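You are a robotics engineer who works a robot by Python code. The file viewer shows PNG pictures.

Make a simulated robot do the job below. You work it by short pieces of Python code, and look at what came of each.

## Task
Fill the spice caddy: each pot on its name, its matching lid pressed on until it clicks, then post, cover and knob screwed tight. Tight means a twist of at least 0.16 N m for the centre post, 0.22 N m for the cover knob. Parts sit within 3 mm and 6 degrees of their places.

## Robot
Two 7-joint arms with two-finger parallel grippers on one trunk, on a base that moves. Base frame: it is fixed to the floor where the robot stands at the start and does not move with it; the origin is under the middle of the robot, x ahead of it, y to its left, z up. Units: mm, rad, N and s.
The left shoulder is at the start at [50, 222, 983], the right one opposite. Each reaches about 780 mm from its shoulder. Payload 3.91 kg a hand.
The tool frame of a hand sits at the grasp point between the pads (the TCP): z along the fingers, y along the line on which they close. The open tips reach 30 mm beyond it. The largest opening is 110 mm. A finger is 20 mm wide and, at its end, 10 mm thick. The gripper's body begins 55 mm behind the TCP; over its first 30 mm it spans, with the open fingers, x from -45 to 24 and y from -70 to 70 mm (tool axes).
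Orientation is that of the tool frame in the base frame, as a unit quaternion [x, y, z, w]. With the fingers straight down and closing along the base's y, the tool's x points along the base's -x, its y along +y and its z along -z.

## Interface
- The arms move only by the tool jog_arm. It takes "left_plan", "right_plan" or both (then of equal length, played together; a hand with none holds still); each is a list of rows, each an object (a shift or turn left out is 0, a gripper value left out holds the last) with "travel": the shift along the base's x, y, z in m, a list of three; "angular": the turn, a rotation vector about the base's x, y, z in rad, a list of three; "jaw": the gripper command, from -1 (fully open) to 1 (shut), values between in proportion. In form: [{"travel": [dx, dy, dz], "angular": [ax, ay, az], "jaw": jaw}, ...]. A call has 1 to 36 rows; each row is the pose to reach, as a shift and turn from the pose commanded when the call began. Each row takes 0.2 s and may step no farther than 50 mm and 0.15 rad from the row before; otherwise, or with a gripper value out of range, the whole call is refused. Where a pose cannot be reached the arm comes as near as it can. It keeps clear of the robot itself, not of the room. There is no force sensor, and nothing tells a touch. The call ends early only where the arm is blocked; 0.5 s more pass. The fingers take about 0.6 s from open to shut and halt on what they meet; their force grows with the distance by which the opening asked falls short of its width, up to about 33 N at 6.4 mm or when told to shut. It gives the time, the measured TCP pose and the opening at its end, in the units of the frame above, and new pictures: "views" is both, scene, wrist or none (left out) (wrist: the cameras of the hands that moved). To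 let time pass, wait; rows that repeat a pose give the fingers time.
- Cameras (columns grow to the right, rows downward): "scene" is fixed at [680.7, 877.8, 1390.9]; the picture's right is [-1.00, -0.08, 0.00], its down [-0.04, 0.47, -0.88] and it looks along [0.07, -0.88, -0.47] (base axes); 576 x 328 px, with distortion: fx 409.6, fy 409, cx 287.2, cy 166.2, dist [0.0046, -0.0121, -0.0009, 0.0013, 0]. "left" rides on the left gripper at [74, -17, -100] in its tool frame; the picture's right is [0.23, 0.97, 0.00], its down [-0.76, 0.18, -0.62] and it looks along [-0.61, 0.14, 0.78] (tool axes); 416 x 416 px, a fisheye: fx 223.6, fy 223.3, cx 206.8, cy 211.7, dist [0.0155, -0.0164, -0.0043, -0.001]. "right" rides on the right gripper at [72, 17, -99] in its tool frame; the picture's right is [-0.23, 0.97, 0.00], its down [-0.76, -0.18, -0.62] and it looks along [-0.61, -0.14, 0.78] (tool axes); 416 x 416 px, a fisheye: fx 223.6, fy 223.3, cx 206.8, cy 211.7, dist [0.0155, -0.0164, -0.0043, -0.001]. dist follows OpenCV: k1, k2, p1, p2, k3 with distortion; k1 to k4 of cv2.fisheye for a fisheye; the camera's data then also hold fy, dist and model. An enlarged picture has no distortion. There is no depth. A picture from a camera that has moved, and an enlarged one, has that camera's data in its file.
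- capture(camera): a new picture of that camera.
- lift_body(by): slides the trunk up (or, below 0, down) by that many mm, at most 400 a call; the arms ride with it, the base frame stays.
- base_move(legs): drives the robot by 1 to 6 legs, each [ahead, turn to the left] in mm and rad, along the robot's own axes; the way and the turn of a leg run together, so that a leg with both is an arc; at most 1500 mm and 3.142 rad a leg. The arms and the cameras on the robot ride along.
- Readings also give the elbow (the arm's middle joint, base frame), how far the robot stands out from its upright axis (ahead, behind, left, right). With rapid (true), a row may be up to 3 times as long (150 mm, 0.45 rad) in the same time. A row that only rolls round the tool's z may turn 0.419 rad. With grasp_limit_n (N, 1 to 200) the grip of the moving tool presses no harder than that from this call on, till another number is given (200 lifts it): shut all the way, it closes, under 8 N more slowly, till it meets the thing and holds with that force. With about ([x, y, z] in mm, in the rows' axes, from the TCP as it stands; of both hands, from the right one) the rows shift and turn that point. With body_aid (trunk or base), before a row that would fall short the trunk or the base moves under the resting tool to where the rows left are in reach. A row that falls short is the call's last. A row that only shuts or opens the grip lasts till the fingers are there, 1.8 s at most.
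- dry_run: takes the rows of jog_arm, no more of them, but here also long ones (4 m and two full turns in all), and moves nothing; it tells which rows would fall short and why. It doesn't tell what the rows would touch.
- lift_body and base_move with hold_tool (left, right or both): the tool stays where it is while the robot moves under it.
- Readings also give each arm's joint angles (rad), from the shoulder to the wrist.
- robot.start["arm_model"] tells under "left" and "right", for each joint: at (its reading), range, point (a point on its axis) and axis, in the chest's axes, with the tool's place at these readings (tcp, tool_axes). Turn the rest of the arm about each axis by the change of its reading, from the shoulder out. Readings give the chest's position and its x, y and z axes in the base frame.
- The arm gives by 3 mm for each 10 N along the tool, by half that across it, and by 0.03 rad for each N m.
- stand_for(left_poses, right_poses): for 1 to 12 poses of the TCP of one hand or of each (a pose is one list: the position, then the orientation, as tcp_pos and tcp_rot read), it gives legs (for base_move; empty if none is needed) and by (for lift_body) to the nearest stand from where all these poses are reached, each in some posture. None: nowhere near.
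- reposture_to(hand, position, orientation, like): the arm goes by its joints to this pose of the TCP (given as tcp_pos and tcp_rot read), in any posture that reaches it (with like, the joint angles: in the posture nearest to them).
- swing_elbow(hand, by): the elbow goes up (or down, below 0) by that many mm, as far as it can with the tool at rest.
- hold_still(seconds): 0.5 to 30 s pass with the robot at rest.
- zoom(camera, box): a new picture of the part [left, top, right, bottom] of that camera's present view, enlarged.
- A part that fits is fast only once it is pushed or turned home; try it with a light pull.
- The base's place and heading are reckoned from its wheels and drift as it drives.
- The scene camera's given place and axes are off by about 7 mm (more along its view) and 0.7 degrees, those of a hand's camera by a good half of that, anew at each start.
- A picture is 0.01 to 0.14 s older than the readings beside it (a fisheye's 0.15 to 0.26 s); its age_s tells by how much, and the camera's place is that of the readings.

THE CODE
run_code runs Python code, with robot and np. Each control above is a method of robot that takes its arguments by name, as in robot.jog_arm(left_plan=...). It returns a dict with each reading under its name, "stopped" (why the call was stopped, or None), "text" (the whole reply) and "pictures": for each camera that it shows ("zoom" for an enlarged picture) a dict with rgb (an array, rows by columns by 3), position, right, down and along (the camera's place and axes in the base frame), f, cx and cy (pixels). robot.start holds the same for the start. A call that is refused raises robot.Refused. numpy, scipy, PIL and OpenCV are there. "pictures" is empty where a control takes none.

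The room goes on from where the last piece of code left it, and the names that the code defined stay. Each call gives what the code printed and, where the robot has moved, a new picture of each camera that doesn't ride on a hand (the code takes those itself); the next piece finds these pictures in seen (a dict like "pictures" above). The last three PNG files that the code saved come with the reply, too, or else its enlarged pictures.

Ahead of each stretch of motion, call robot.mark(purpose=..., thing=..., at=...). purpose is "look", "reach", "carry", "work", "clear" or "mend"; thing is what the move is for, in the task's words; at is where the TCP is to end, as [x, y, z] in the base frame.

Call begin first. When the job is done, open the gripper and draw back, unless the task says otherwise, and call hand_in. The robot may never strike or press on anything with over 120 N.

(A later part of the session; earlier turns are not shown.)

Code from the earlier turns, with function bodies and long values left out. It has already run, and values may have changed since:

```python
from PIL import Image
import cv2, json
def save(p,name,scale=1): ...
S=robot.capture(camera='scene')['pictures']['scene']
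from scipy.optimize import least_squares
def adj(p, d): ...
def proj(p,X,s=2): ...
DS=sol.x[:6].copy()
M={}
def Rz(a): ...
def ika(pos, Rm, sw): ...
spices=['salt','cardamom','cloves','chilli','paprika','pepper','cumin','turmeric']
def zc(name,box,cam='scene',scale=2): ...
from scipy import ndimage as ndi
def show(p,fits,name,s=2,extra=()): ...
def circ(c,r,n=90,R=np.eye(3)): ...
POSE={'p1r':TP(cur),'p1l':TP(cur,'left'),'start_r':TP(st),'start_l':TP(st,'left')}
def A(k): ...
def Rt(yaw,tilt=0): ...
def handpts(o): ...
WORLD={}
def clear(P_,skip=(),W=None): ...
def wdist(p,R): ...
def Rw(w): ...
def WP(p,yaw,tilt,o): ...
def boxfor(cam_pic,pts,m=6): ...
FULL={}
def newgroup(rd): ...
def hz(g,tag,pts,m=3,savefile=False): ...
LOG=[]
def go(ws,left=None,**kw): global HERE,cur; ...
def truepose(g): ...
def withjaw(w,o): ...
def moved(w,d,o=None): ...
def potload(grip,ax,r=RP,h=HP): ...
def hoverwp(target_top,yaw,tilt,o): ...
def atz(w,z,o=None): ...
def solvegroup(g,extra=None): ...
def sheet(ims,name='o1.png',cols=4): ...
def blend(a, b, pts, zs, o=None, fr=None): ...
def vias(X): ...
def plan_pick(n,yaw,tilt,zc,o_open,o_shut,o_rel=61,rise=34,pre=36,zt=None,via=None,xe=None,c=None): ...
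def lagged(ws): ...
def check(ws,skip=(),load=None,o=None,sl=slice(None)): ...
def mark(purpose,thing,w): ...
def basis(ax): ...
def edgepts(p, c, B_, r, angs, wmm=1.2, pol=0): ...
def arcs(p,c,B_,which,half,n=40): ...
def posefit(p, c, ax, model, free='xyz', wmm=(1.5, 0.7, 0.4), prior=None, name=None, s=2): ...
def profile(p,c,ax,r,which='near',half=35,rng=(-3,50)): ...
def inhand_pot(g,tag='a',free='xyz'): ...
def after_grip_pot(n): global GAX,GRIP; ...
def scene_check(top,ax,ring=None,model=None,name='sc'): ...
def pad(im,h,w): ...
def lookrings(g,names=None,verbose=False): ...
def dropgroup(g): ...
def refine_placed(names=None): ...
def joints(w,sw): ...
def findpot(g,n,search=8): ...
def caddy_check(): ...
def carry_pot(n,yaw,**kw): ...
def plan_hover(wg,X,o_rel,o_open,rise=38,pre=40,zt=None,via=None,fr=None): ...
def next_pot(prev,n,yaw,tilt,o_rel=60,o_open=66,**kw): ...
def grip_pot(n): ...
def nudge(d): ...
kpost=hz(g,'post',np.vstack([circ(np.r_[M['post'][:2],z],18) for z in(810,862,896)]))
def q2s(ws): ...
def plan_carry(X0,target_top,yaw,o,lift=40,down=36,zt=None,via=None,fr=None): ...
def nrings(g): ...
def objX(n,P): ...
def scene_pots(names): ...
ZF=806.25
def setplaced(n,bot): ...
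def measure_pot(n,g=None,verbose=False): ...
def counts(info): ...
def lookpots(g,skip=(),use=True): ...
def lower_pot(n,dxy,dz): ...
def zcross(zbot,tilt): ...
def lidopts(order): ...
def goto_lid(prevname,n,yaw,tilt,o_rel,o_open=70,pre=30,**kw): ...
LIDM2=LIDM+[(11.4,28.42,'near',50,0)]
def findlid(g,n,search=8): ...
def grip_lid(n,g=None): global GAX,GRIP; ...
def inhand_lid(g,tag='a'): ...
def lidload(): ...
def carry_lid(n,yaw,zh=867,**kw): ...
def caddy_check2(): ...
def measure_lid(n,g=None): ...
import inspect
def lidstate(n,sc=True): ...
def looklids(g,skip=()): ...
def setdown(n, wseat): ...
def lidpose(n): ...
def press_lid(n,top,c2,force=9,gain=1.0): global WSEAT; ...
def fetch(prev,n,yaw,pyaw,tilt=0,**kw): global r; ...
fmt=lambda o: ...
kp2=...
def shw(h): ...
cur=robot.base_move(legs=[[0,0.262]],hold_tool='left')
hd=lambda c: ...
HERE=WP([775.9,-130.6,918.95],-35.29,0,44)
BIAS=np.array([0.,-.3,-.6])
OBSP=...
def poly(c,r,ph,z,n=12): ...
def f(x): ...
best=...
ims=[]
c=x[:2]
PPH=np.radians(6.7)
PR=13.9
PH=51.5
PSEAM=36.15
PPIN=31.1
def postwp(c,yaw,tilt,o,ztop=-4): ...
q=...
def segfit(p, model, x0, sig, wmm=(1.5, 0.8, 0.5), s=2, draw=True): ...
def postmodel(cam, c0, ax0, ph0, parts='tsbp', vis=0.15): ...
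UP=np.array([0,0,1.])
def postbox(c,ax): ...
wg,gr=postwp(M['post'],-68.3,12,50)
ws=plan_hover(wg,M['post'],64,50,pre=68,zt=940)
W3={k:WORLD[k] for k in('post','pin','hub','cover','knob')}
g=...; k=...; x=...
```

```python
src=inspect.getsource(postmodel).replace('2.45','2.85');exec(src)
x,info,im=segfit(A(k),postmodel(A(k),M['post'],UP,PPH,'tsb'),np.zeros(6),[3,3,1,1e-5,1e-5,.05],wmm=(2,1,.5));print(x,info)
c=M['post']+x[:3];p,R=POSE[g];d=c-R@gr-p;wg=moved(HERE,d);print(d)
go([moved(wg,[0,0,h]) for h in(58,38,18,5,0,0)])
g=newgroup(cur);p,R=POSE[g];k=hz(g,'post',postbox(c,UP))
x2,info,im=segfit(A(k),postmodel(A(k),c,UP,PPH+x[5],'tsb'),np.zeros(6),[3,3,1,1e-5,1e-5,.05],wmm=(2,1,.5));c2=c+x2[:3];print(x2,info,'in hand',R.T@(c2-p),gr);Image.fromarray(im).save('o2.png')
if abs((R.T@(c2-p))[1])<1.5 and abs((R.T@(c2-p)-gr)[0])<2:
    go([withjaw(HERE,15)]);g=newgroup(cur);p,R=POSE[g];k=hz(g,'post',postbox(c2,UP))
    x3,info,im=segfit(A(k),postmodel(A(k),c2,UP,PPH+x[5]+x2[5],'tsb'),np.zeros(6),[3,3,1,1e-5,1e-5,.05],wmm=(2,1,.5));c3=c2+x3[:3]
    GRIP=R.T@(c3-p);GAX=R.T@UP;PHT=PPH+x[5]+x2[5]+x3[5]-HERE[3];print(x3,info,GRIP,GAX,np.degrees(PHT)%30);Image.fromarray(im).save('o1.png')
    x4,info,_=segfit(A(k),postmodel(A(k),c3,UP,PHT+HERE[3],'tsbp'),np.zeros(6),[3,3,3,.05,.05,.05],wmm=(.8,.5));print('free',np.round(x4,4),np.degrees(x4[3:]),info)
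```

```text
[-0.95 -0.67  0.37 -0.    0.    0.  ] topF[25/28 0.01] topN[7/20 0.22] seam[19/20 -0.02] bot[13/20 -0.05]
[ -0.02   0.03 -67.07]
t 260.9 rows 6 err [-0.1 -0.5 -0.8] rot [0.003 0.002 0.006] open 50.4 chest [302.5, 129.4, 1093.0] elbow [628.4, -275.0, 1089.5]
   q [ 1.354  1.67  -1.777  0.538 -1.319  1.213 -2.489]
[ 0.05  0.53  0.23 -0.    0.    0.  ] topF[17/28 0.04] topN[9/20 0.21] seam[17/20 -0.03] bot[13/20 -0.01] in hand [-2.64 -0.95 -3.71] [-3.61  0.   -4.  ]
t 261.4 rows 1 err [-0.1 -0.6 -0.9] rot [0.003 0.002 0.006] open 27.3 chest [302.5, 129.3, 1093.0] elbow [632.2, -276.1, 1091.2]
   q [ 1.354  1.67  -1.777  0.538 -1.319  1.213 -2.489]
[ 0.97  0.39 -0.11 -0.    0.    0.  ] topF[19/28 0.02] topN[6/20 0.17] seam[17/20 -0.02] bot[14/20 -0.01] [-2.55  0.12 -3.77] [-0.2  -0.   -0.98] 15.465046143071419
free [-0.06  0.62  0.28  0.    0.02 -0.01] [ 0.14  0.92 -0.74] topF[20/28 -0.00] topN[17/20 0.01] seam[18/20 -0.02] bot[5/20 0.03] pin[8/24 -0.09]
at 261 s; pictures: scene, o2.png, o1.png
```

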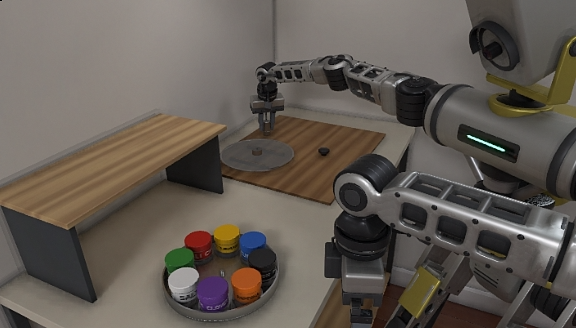

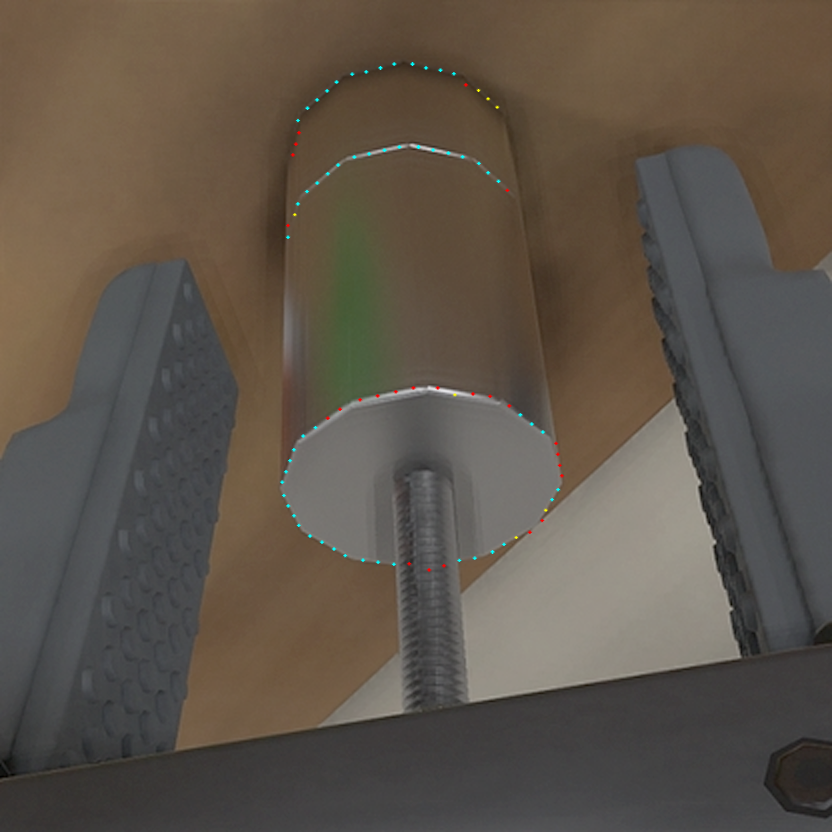

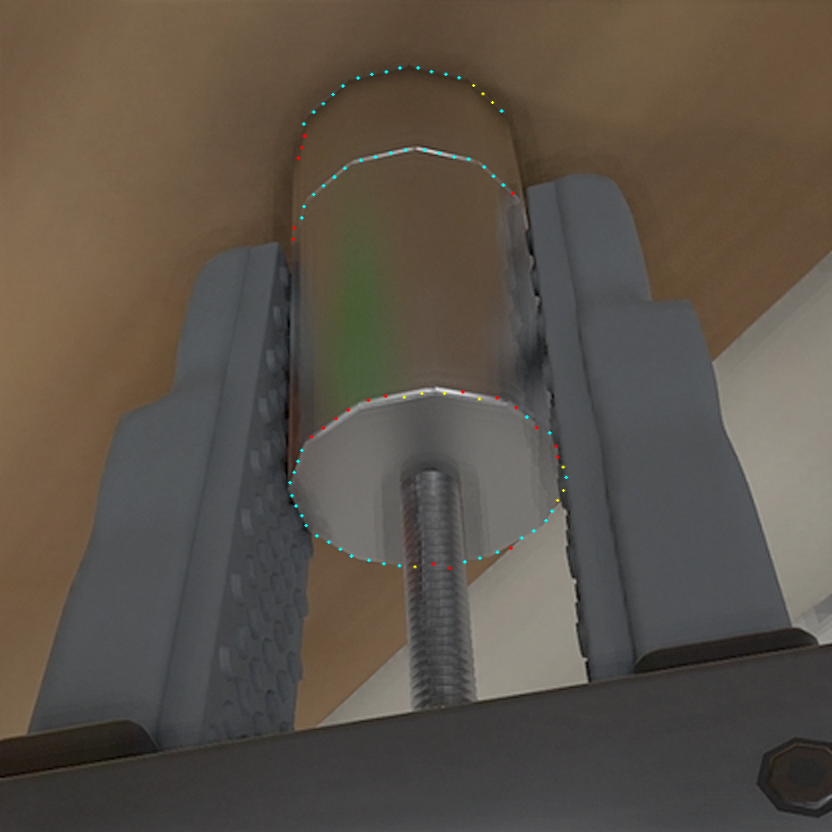

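```python
WORLD.pop('post');WORLD.pop('pin')
GB=GRIP-GAX*PH;print('bottom in tool',GB,M['stud'])
def axiswp(bot,yaw,o=15,tilt=12):
    R=Rt(np.radians(yaw),np.radians(tilt));return WP(np.array(bot)-R@GB-BIAS,yaw,tilt,o)
for yaw in (50,55,60,65,70,75,-240,-250,-260,-270):
    w=axiswp(np.r_[M['stud'][:2],810],yaw);print(yaw,round(wdist(w[:3],Rw(w))),[np.round(joints(w,sw),2) for sw in(1.7,)])
print([ (np.round(np.degrees(h[3])),round(wdist(h[:3],Rw(h))),c['right_joint angles'][6],np.round(joints(h,1.7)[6],2)) for h,c in LOG[-12:-4]])
def postload(): return potload(GRIP,GAX,14,PH)
```

```text
bottom in tool [ 7.93  0.15 46.65] [873.76 245.59 819.49]
50 450 [array([ 1.33,  0.78, -1.38,  1.54, -1.83,  1.4 , -2.66])]
55 451 [array([ 1.33,  0.79, -1.38,  1.53, -1.81,  1.39, -2.76])]
60 452 [array([ 1.33,  0.79, -1.38,  1.52, -1.79,  1.38, -2.86])]
65 454 [array([ 1.33,  0.79, -1.38,  1.51, -1.77,  1.38, -2.96])]
70 456 [array([ 1.33,  0.79, -1.38,  1.5 , -1.75,  1.37, -3.07])]
75 459 [array([ 1.34,  0.79, -1.38,  1.49, -1.73,  1.37,  3.12])]
-240 488 [array([ 1.36,  0.74, -1.38,  1.32, -1.57,  1.45,  2.21])]
-250 481 [array([ 1.35,  0.75, -1.38,  1.36, -1.59,  1.42,  2.41])]
-260 474 [array([ 1.35,  0.77, -1.38,  1.4 , -1.63,  1.4 ,  2.61])]
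-270 467 [array([ 1.34,  0.78, -1.38,  1.44, -1.67,  1.38,  2.81])]
[(np.float64(-72.0), 524, -2.203, np.float64(-2.2)), (np.float64(-72.0), 528, -2.215, np.float64(-2.21)), (np.float64(-72.0), 528, -2.215, np.float64(-2.21)), (np.float64(-83.0), 568, -0.831, np.float64(-0.81)), (np.float64(-83.0), 568, -0.838, np.float64(-0.82)), (np.float64(-83.0), 569, -0.833, np.float64(-0.82)), (np.float64(-83.0), 568, -0.831, np.float64(-0.82)), (np.float64(-83.0), 569, -0.834, np.float64(-0.82))]
at 261 s; pictures: none, as the robot has not moved
```

```python
tgt=np.r_[M['stud'][:2],831.5+PH]
ws=plan_carry(M['post'],tgt,58,15,lift=55,down=46,zt=940)
print([(round(float(c[0])),c[1]) for c in [clear(np.vstack([handpts(27),postload()])@Rw(w).T+w[:3],('caddy',)) for w in lagged(ws)[::2]]])
if check(ws,load=postload(),o=27,skip=('caddy',)) and caddy_check2():
    mark('carry','centre post',axiswp(np.r_[M['stud'][:2],808],58));go(ws)
    g=newgroup(cur);looklids(g);p,R=truepose(g);c=p+R@GRIP;ax=R@GAX
    k=hz(g,'post',np.vstack([postbox(c,ax)[90:],circ(np.r_[M['stud'][:2],806],12)]))
    x,info,im=segfit(A(k),postmodel(A(k),c,ax,PHT+HERE[3],'tsb'),np.zeros(6),[1,1,1,.003,.003,.02],wmm=(1,.6,.5));print(np.round(x,3),info,'bottom',c+x[:3]-ax*PH,np.degrees(ax[:2]))
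    Image.fromarray(im).save('o1.png')
    zc('sp',boxfor(adj(S,DS),np.vstack([circ(c-ax*25,22),circ(np.r_[M['stud'][:2],802],20)]),2))
    show(A('sp'),[],'o2.png',2,[(poly(c-ax*PH,PR,PHT+HERE[3],(c-ax*PH)[2]),(255,0,0)),(poly(c-ax*PSEAM,PR,PHT+HERE[3],(c-ax*PSEAM)[2]),(0,255,255)),(circ(M['stud'],3,16),(0,255,0)),(circ(np.r_[M['stud'][:2],ZF],3.9,16),(0,255,0))])
```

```text
[(54, 'back'), (54, 'back'), (54, 'back'), (56, 'back'), (66, 'cover'), (59, 'cover'), (59, 'cover'), (64, 'cover'), (66, 'cover'), (66, 'cover'), (66, 'cover'), (66, 'cover'), (76, 'cover'), (101, 'cover'), (103, 'shelf'), (101, 'shelf'), (107, 'shelf'), (78, 'cumin'), (42, 'cumin'), (30, 'turmeric'), (27, 'turmeric'), (32, 'cumin'), (42, 'cumin'), (33, 'cardamom'), (27, 'cardamom'), (27, 'cardamom'), (27, 'cardamom'), (27, 'cardamom')]
rows 27 clear (26.5, 'cardamom', 49) reach 279..573
every row is in reach
caddy wall [-0.14  0.49] [8 -0.24 0.24] [24 0.01 0.14] pots moved [0.3 0.2 0.8 0.4]
t 266.9 rows 27 err [ 1.3  0.7 -0.8] rot [-0.004 -0.002  0.006] open 27.3 chest [303.6, 127.9, 1092.2] elbow [763.4, -64.0, 1049.7]
   q [ 1.367  0.787 -1.36   1.527 -1.785  1.431 -2.833]
group [-0.8412 -0.0459  0.9063 -0.0001  0.0002  0.0022] res [0.22 0.35 0.32 0.09 0.26]
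lids turmeric[27, 36][-0.16  0.21  0.12] chilli[28, 38][-0.28 -0.34  0.29] paprika[29, 22][ 0.3  -0.43  0.36] pepper[34, 32][-0.   -0.29  0.37] cumin[38, 33][-0.26  0.11  0.6 ]
[-0.03 -0.01  0.01 -0.    0.   -0.01] topF[21/28 -0.01] topN[20/20 0.01] seam[12/20 -0.08] bot[8/20 0.20] bottom [874.25 246.1  832.17] [-0.21  0.03]
at 267 s; pictures: scene, o1.png, sp.png, o2.png
```

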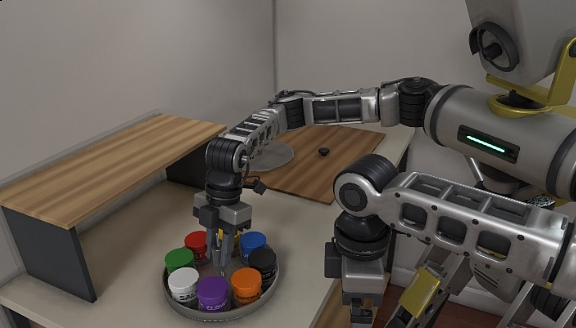

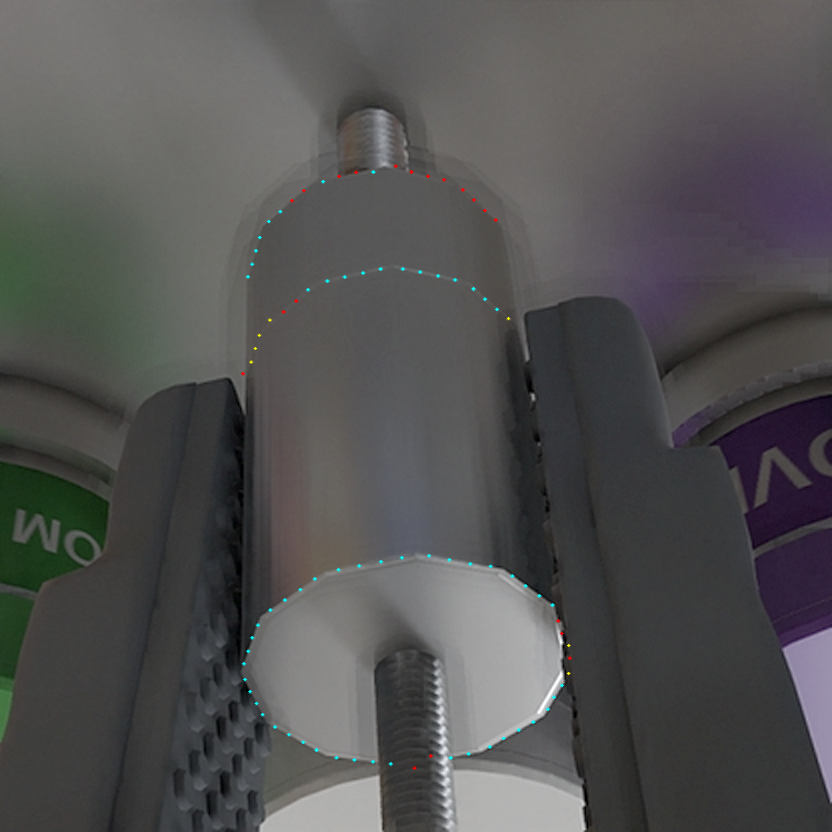

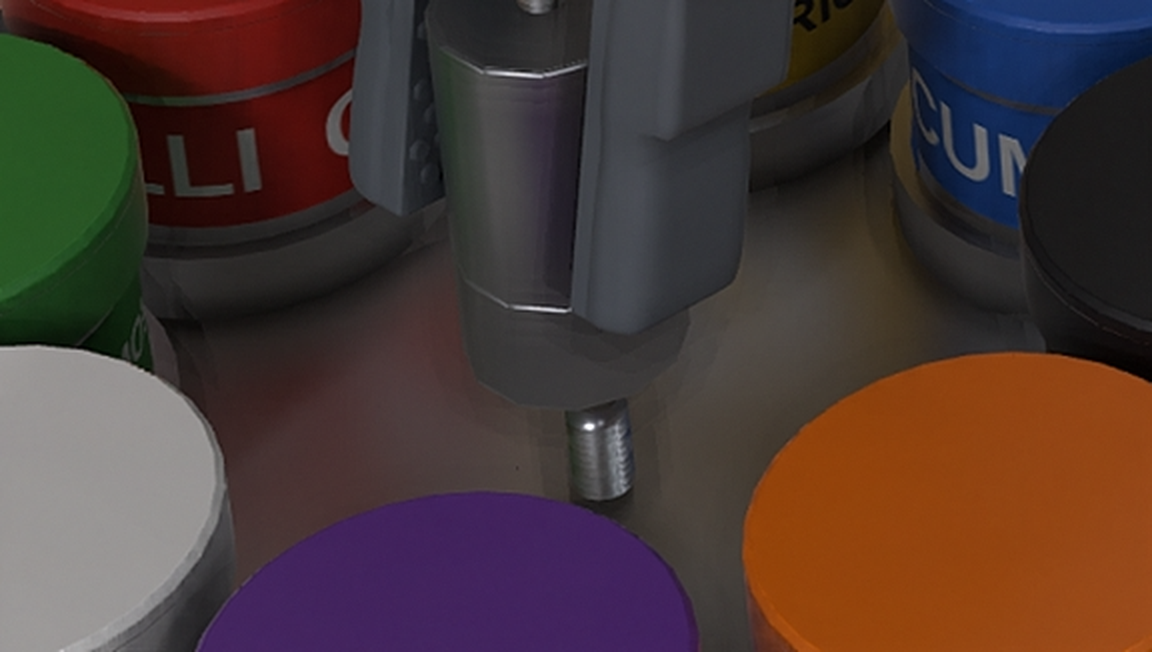

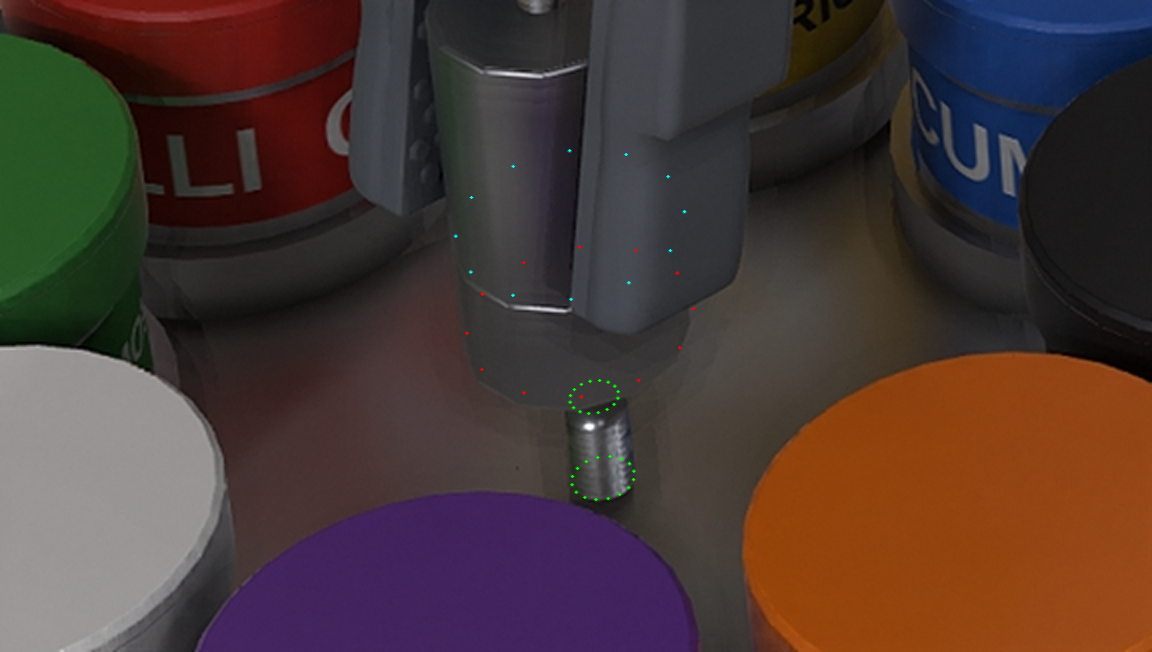

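```python
def cylmodel(cam,c0,r,zs,arcs_=(),nside=12):
    # upright cylinder at c0 (xy), silhouette between heights zs, arcs (z, r, near/far, half)
    v=cam['position'][:2]-c0[:2];a0=np.arctan2(v[1],v[0]);da=np.arccos(r/np.linalg.norm(v))
    def m(x):
        X=[];T_=[];tag=[];c=np.r_[c0[:2],0]+x[:3];e=lambda a:np.array([np.cos(a),np.sin(a),0])
        if zs:
            for sg,t_ in((1,'sideA'),(-1,'sideB')):
                for z in np.linspace(*zs,nside): X.append(c+(r+x[3])*e(a0+sg*da)+[0,0,z]);T_.append(UP);tag.append(t_)
        for j,(z,rr,wh,half) in enumerate(arcs_):
            for a in a0+(0 if wh=='near' else np.pi)+np.radians(np.linspace(-half,half,16 if rr<6 else 36)): X.append(c+(rr+x[3])*e(a)+[0,0,z]);T_.append(e(a+np.pi/2));tag.append('arc%d'%j)
        return np.array(X),np.array(T_),np.zeros(len(X)),tag
    return m
ks=hz(g,'stud',np.vstack([circ(np.r_[M['stud'][:2],800],9),circ(np.r_[M['stud'][:2],822],9)]))
xs,info,im1=segfit(A(ks),cylmodel(A(ks),M['stud'],3.9,(807.5,812),[(ZF,3.9,'near',70)]),np.zeros(4),[2,2,1e-4,.2],wmm=(1.2,.6,.4));print('hand: stud',xs,info)
xs2,info,im2=segfit(A('sp'),cylmodel(A('sp'),M['stud'],3.9,(807.5,816),[(ZF,3.9,'near',70)]),np.zeros(4),[2,2,1e-4,.2],wmm=(1.2,.6,.4));print('scene: stud',xs2,info)
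c1=c+x[:3]
xp,info,im3=segfit(A('sp'),postmodel(A('sp'),c1,ax,PHT+HERE[3],'tsb'),np.r_[0,0,-1.7,0,0,0],[2,1e-4,3,1e-5,1e-5,.02],wmm=(1.,.6,.4));print('scene: post',xp,info)
# joint: relative offset of the post's bottom from the stud's foot
b1=c1-ax*PH;f0=np.r_[M['stud'][:2],ZF];oh=A(ks)['position'];os_=A('sp')['position']
perp=lambda v,o,X:(lambda d:v-d*(v@d))((X-o)/np.linalg.norm(X-o))
relh=b1-(f0+xs[:3]);rels=b1+xp[:3]-(f0+xs2[:3])
so=least_squares(lambda q:np.r_[perp(q-relh,oh,f0),perp(q-rels,os_,f0)],relh);print('hand',relh,'scene',rels,'joint',so.x,np.round(so.fun,2),'read-cmd',POSE[g][0]-HERE[:3],'true-cmd',p-HERE[:3])
Image.fromarray(np.hstack([im1,pad(np.maximum(im2,im3)[:,160:992],832,832)])).save('o1.png');REL=so.x
```

```text
hand: stud [0.41 0.2  0.   0.1 ] sideA[12/12 0.00] sideB[12/12 0.00] arc0[15/16 0.00]
scene: stud [ 0.1   0.41 -0.   -0.27] sideA[3/12 -0.17] sideB[11/12 -0.01] arc0[7/16 0.01]
scene: post [ 0.54  0.   -1.83  0.   -0.   -0.02] topN[8/24 -0.05] seam[11/24 0.00] bot[14/24 0.12] topF[1/24 0.08]
hand [ 0.08  0.31 25.92] scene [ 0.92  0.1  24.09] joint [ 0.64  0.86 24.78] [ 0.05 -0.    0.02 -0.05  0.   -0.02] read-cmd [ 1.18  0.26 -0.84] true-cmd [0.34 0.21 0.07]
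at 267 s; pictures: o1.png
```

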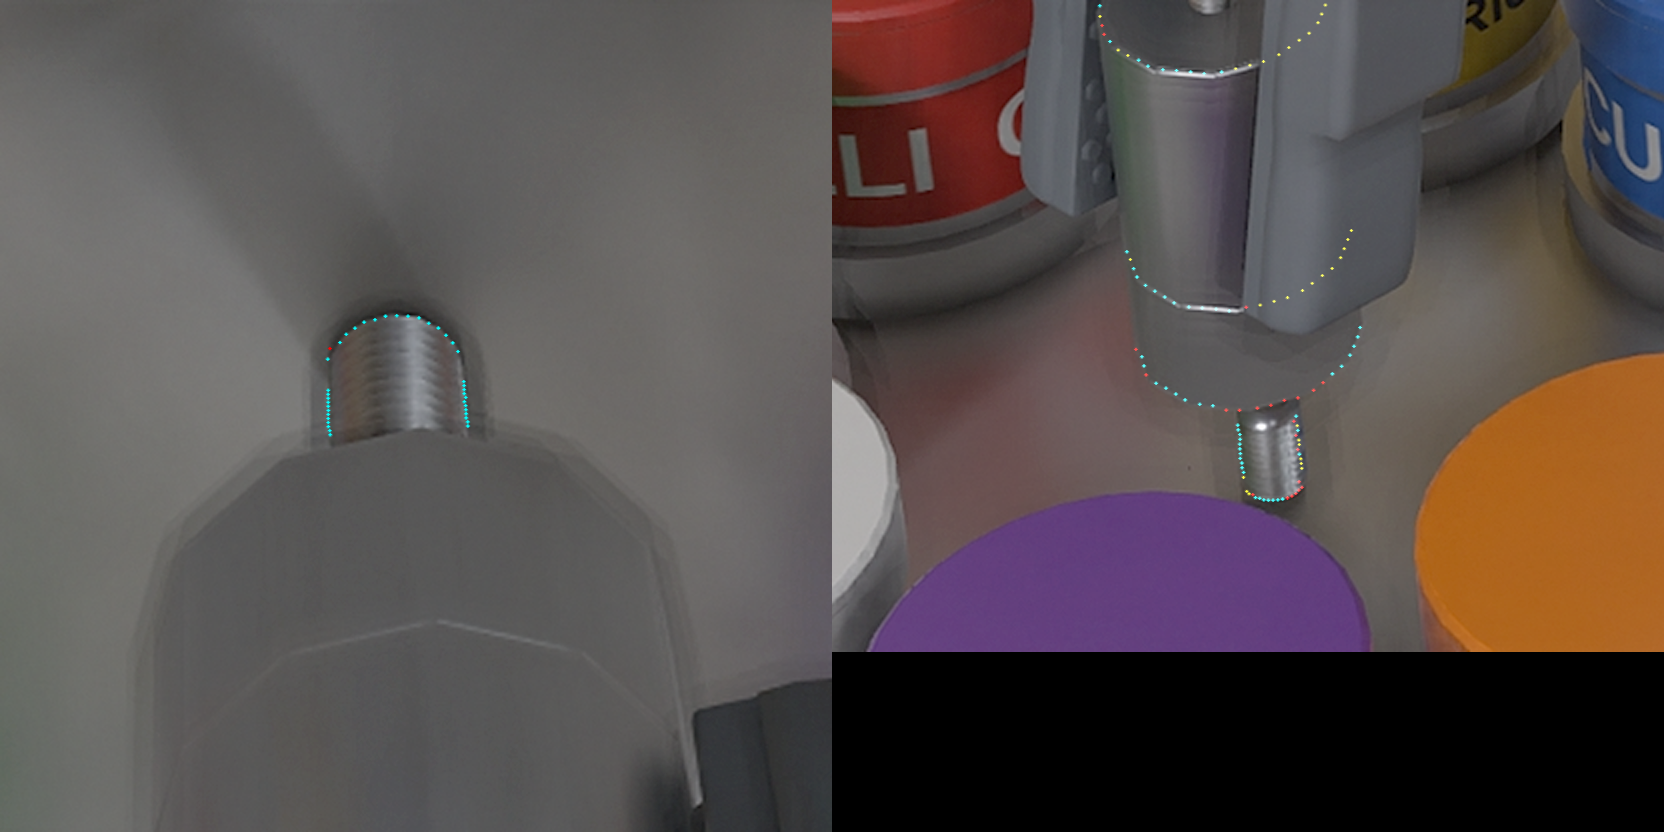

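```python
W1=moved(HERE,[-REL[0],-REL[1],-REL[2]])   # commanded pose for the post's bottom on the floor
wz=lambda h:moved(W1,[0,0,h])
def poststate(sc=True):
    g=newgroup(cur);looklids(g);p,R=truepose(g);c=p+R@GRIP;ax=R@GAX
    k=hz(g,'post',np.vstack([postbox(c,ax)[90:],circ(np.r_[M['stud'][:2],806],12)]))
    x,info,im=segfit(A(k),postmodel(A(k),c,ax,PHT+HERE[3],'tsb'),np.zeros(6),[1,1,1,.01,.01,.05],wmm=(1,.6,.5));c1=c+x[:3]
    print('in hand',R.T@x[:3],np.degrees(x[3:]),info,'bottom',c1-ax*PH,'axis',np.degrees(ax[:2]),'true-cmd',p-HERE[:3])
    zc('sp',[208,252,238,284])
    xp,info,im3=segfit(A('sp'),postmodel(A('sp'),c1,ax,PHT+HERE[3],'tsb'),np.r_[0,0,-.8,0,0,0],[2,1e-4,3,1e-5,1e-5,.02],wmm=(1.3,.7,.4));print('scene: post',xp,info,'bottom',c1+xp[:3]-ax*PH)
    Image.fromarray(np.hstack([im,pad(im3[:,160:992],832,832)])).save('o1.png');return g
go([wz(21),wz(16.5),wz(13),wz(9.5),wz(9.5),wz(9.5)])
g=poststate()
```

```text
t 268.2 rows 6 err [-0.9 -0.4 -2.3] rot [-0.004 -0.002  0.006] open 27.3 chest [303.5, 127.9, 1092.2] elbow [762.3, -65.5, 1043.3]
   q [ 1.337  0.789 -1.372  1.531 -1.803  1.398 -2.829]
group [ 0.8207 -0.0723  0.6396 -0.0001  0.0001  0.0014] res [0.24 0.48 0.06 0.23]
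lids turmeric[24, 36][-0.17  0.23  0.09] chilli[30, 32][-0.39 -0.56  0.36] pepper[33, 32][ 0.06 -0.33  0.34] cumin[37, 32][-0.18  0.12  0.53]
in hand [ 0.31  0.13 -0.35] [-0.09  0.09 -0.11] topF[21/28 0.00] topN[19/20 0.01] seam[2/20 -0.21] bot[16/20 0.02] bottom [872.93 244.85 815.6 ] axis [-0.18 -0.06] true-cmd [-0.03  0.   -1.5 ]
scene: post [ 0.45  0.   -2.63 -0.    0.    0.  ] topN[3/24 0.11] seam[4/24 -0.16] bot[17/24 0.01] topF[0/24 0.34] bottom [873.38 244.85 812.97]
at 268 s; pictures: scene, sp.png, o1.png
```

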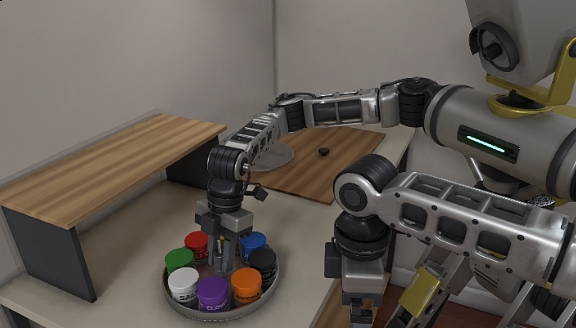

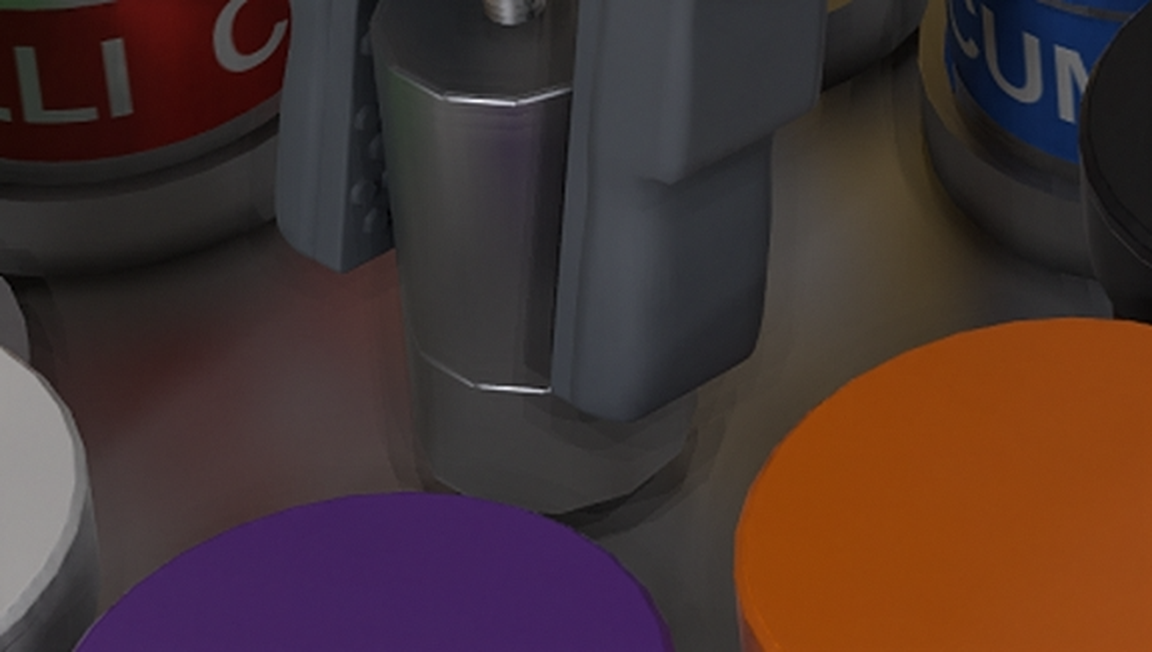

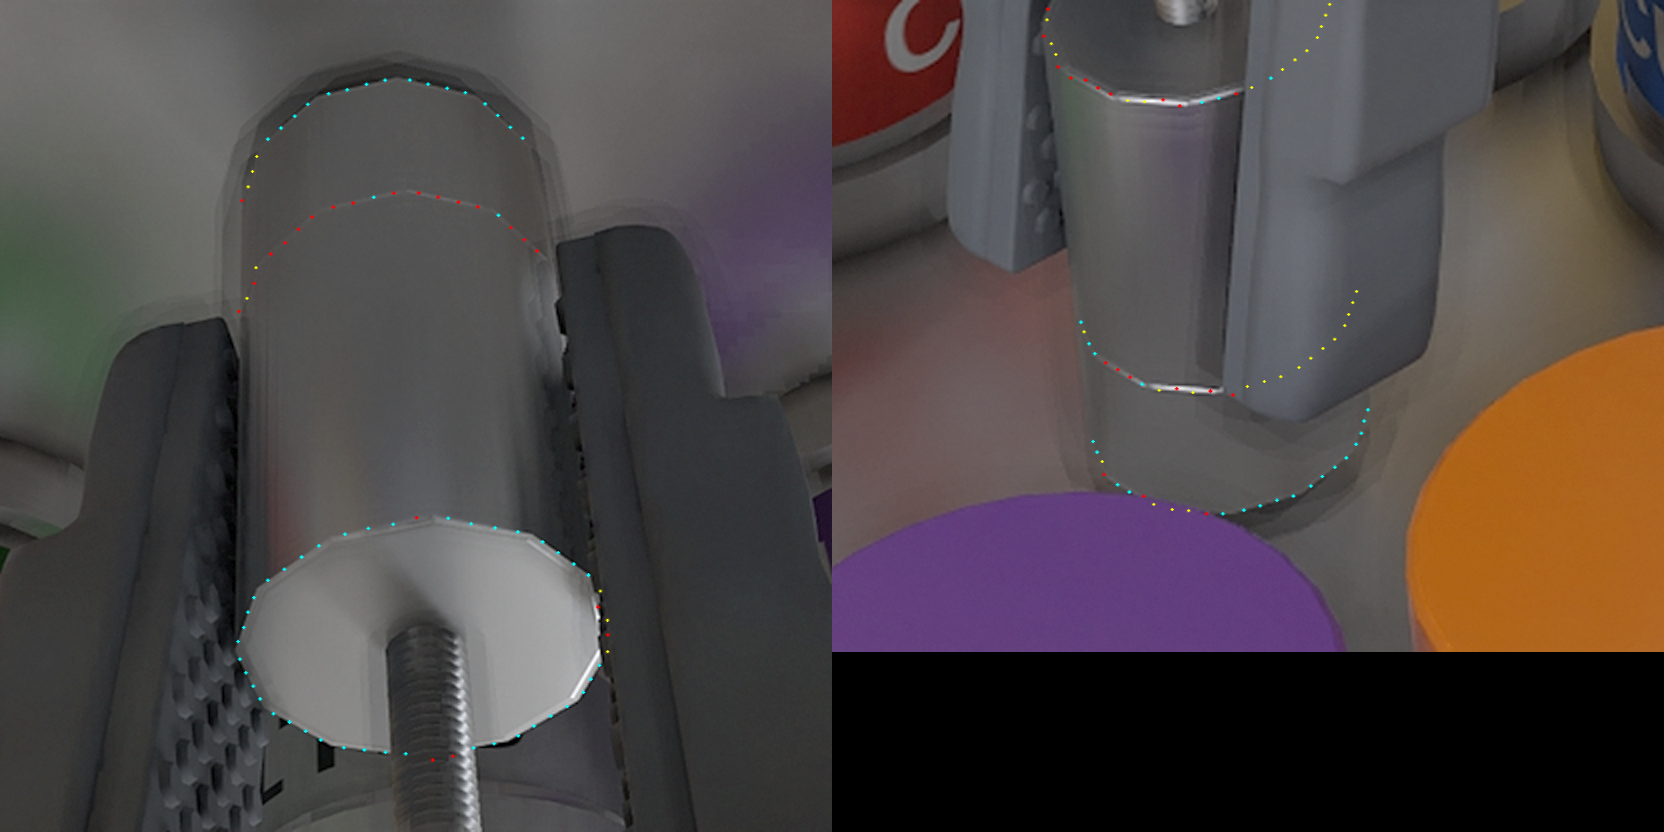

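```python
go([wz(5.5),wz(2),wz(0),wz(0),wz(0)])
g=poststate()
```

```text
t 269.3 rows 5 err [-0.2 -0.3  4.1] rot [ 0.001 -0.005  0.004] open 27.3 chest [303.1, 127.6, 1092.3] elbow [762.1, -63.9, 1041.1]
   q [ 1.33   0.789 -1.372  1.527 -1.808  1.389 -2.831]
group [-0.0618  0.1256  0.7915 -0.0003  0.0002  0.003 ] res [0.29 0.5  0.32 0.11 0.29]
lids turmeric[27, 31][-0.28  0.25  0.1 ] chilli[31, 28][-0.79 -0.64  0.68] pepper[29, 36][-0.02 -0.32  0.24] cumin[33, 34][-0.28  0.13  0.41]
in hand [ 0.22  0.06 -0.33] [ 0.23  0.17 -0.25] topF[21/28 -0.00] topN[20/20 0.01] seam[0/20 -0.22] bot[16/20 0.02] bottom [873.52 245.02 812.53] axis [-0.34 -0.21] true-cmd [0.32 0.01 4.93]
scene: post [-0.08  0.   -2.33  0.    0.   -0.02] topN[5/24 0.07] seam[8/24 -0.05] bot[12/24 0.02] topF[0/24 0.00] bottom [873.44 245.02 810.2 ]
at 269 s; pictures: scene, sp.png, o1.png
```

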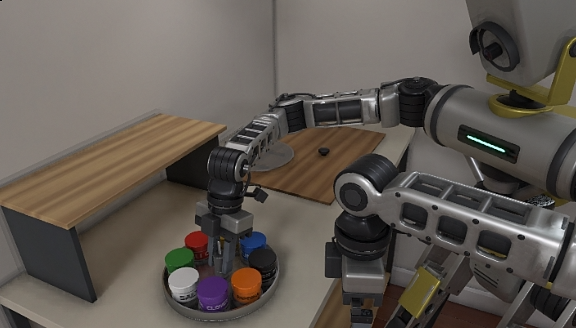

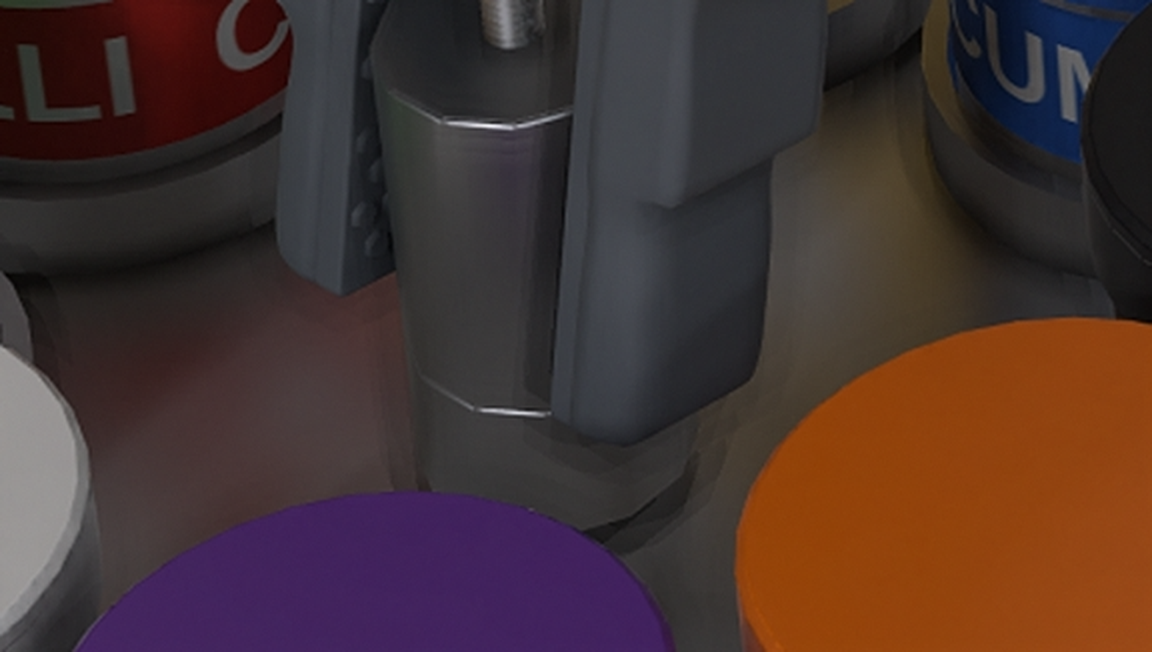

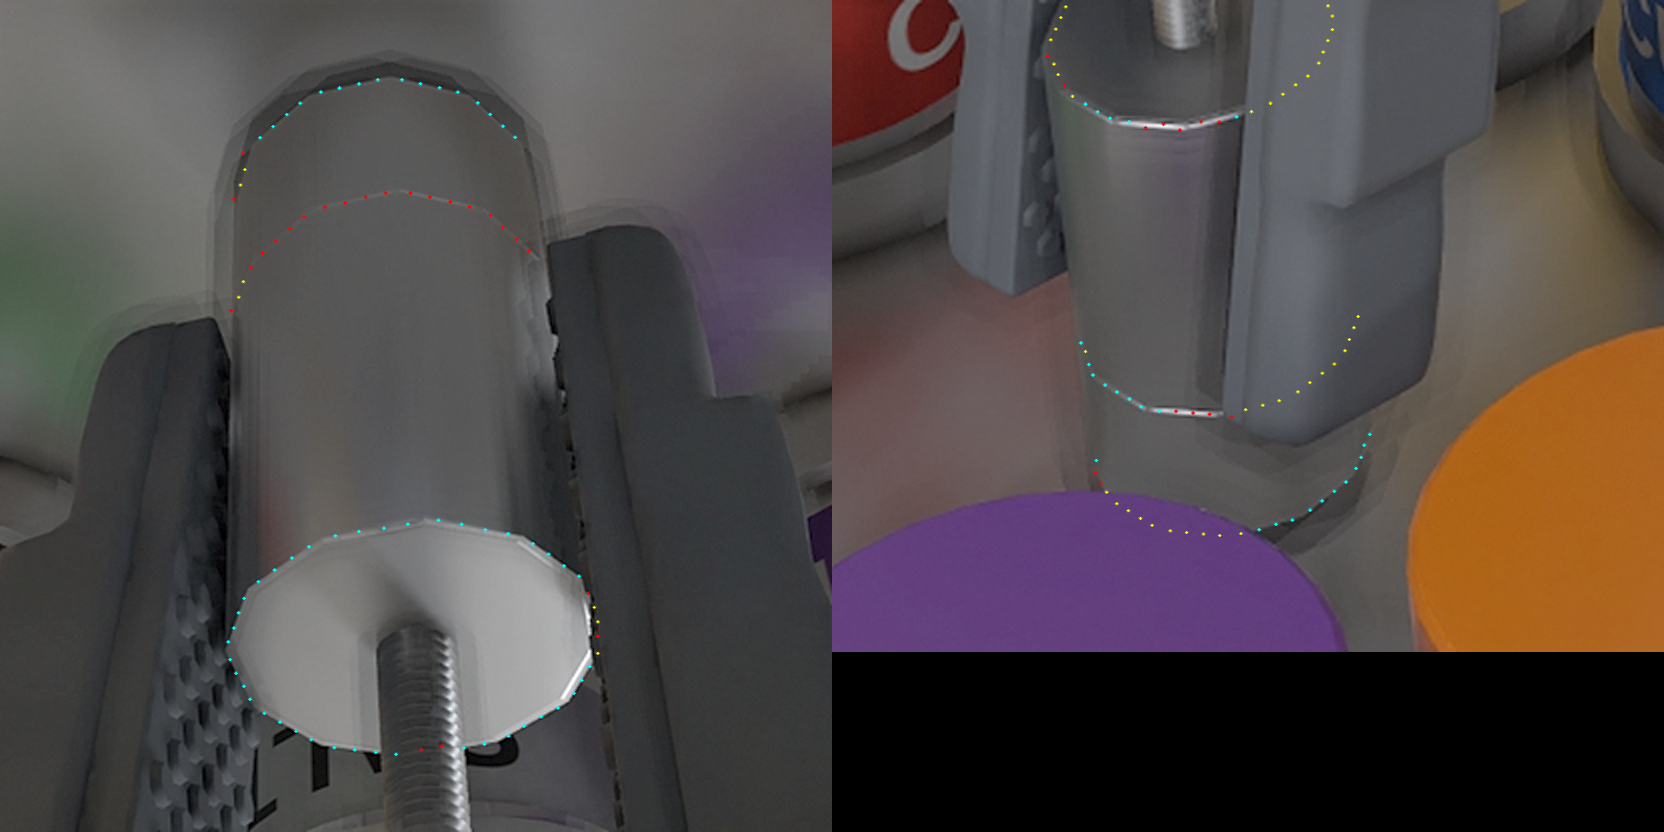

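```python
def lidfits(p,T=(0,0,0)):
    out={};C=M['stud'][:2];R2=Rz(T[2])[:2,:2]
    for n in spices:
        c=np.r_[C+np.array(T[:2])+R2@(REFL.get(n,M[n+'#'])[:2]-C),853.6]
        c2,_,info,_=posefit(p,c,UP,LIDM2,'xy',wmm=(1.6,.8,.5));out[n]=(c2,counts(info))
    return out
REFL={};REFL={n:v[0] for n,v in lidfits(A('cd')).items()};REFL={n:v[0] for n,v in lidfits(A('cd')).items()}
print({n:np.round((REFL[n]-M[n+'#'])[:2],1) for n in REFL})
CT=np.zeros(3)
def caddy_motion(name='cm'):
    global CT
    zc(name,[158,222,290,328]);p=A(name);C=M['stud'][:2];rgb=ndi.gaussian_filter(p['rgb'].astype(float),(1,1,0));ref=A('cd');r0=ndi.gaussian_filter(ref['rgb'].astype(float),(1,1,0))
    sm=lambda im,uv:np.stack([ndi.map_coordinates(im[...,k],[uv[:,1],uv[:,0]],order=1,mode='nearest') for k in range(3)],-1)
    P_=np.vstack([circ(REFL[n]+[0,0,.8],r_,30) for n in spices for r_ in(20,26)]);ch=lambda v:v/(v.sum(1,keepdims=True)+40);v0=ch(sm(r0,proj(ref,P_,1)))
    def sc(th): Q=P_.copy();Q[:,:2]=C+CT[:2]+(P_[:,:2]-C)@Rz(th)[:2,:2].T;return np.minimum(np.linalg.norm(ch(sm(rgb,proj(p,Q,1)))-v0,axis=1),.12).mean()+abs(th-CT[2])*.002
    th=min(np.radians(np.arange(-40,40,.5)),key=sc);T=np.r_[CT[:2],th]
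    for it in range(2):
        L=lidfits(p,T);good=[n for n in L if sum(L[n][1])>=32 and L[n][1][0]+L[n][1][1]>=14]
        f=lambda q:np.r_[np.concatenate([C+q[:2]+Rz(q[2])[:2,:2]@(REFL[n][:2]-C)-L[n][0][:2] for n in good]),(q-T)*[.02,.02,1]]
        if good: so=least_squares(f,T,loss='soft_l1',f_scale=.2);T=so.x
    CT=T;print('caddy moved %s turned %.2f deg (coarse %.1f)'%(np.round(T[:2],2),np.degrees(T[2]),np.degrees(th)),good,np.round(so.fun[:-3],1) if good else '')
    for n in spices: M[n+'#']=np.r_[C+T[:2]+Rz(T[2])[:2,:2]@(LID0[n][:2]-C),LID0[n][2]]
LID0={n:M[n+'#'].copy() for n in spices}
caddy_motion()
AX0=HERE[:3]+Rw(HERE)@GB;print('commanded bottom',AX0)
def twistrows(dyaw,dz=0,step=.145,gb=None,ax0=None,hold=2,dxy=(0,0)):
    gb=GB if gb is None else gb;a0=HERE[:3]+Rw(HERE)@gb;n=max(2,int(np.ceil(abs(np.radians(dyaw))/step+.95)));w=np.ones(n);w[0]=w[-1]=.5;u=np.cumsum(w)/w.sum();out=[]
    for f_ in u:
        w_=HERE.copy();w_[3]+=np.radians(dyaw)*f_;w_[:3]=a0+np.r_[dxy,dz]*f_-Rw(w_)@gb;out.append(w_)
    return out+[out[-1]]*hold
ws=twistrows(-90,0,dxy=(.3,.4))
if check(ws,o=27,skip=('caddy',)):
    mark('work','centre post',ws[-1]);go(ws);caddy_motion();g=poststate()
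```

```text
{'salt': array([-0.1,  0. ]), 'cardamom': array([-0. ,  0.4]), 'cloves': array([-0.1, -0.2]), 'chilli': array([-0.4, -0.6]), 'paprika': array([ 0.5, -0.7]), 'pepper': array([ 0.1, -0.4]), 'cumin': array([-0. , -0.2]), 'turmeric': array([-0.4,  0.3])}
caddy moved [-0.25 -0.13] turned -0.13 deg (coarse 0.0) ['salt', 'cardamom', 'cloves', 'chilli', 'paprika', 'pepper', 'cumin'] [-0.1 -0.1 -0.   0.1 -0.2 -0.1  0.2 -0.   0.1  0.1  0.1  0.1 -0.1  0. ]
commanded bottom [873.22 245.23 807.32]
rows 14 clear (20.6, 'cumin', 19) reach 448..474
every row is in reach
t 272.2 rows 14 err [-0.3 -0.7  4.7] rot [-0.003  0.     0.008] open 27.3 chest [302.2, 128.3, 1091.0] elbow [760.9, -11.4, 1032.6]
   q [ 1.325  0.604 -1.342  1.398 -1.983  1.695 -1.237]
caddy moved [-0.23 -0.08] turned -0.13 deg (coarse 0.0) ['salt', 'cardamom', 'cloves', 'chilli', 'paprika', 'pepper', 'cumin'] [-0.  -0.1 -0.   0.1 -0.1 -0.   0.2 -0.1  0.1  0.  -0.2  0.   0.   0. ]
group [-0.0625  0.2691 -1.0548 -0.0005  0.0009  0.0006] res [0.53 0.2  0.23 0.32 0.44]
lids paprika[36, 26][ 0.5  -0.53 -0.68] pepper[23, 27][-0.01 -0.19 -0.55] cumin[30, 22][-0.32  0.59  0.35] cloves[24, 30][ 0.05  0.12 -0.56] salt[31, 23][-0.5   0.18  0.  ]
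in hand [ 0.42  0.12 -0.38] [ 0.06  0.31 -0.51] topF[20/28 -0.00] topN[14/20 0.02] seam[9/20 -0.14] bot[6/20 0.21] bottom [873.04 245.75 811.32] axis [-0.13  0.32] true-cmd [-0.06 -0.09  3.72]
scene: post [ 0.19 -0.   -0.43 -0.    0.   -0.03] topN[5/24 0.13] seam[8/24 -0.13] bot[4/24 0.19] topF[4/24 0.02] bottom [873.23 245.75 810.89]
at 272 s; pictures: scene, cm.png, sp.png, o1.png
```

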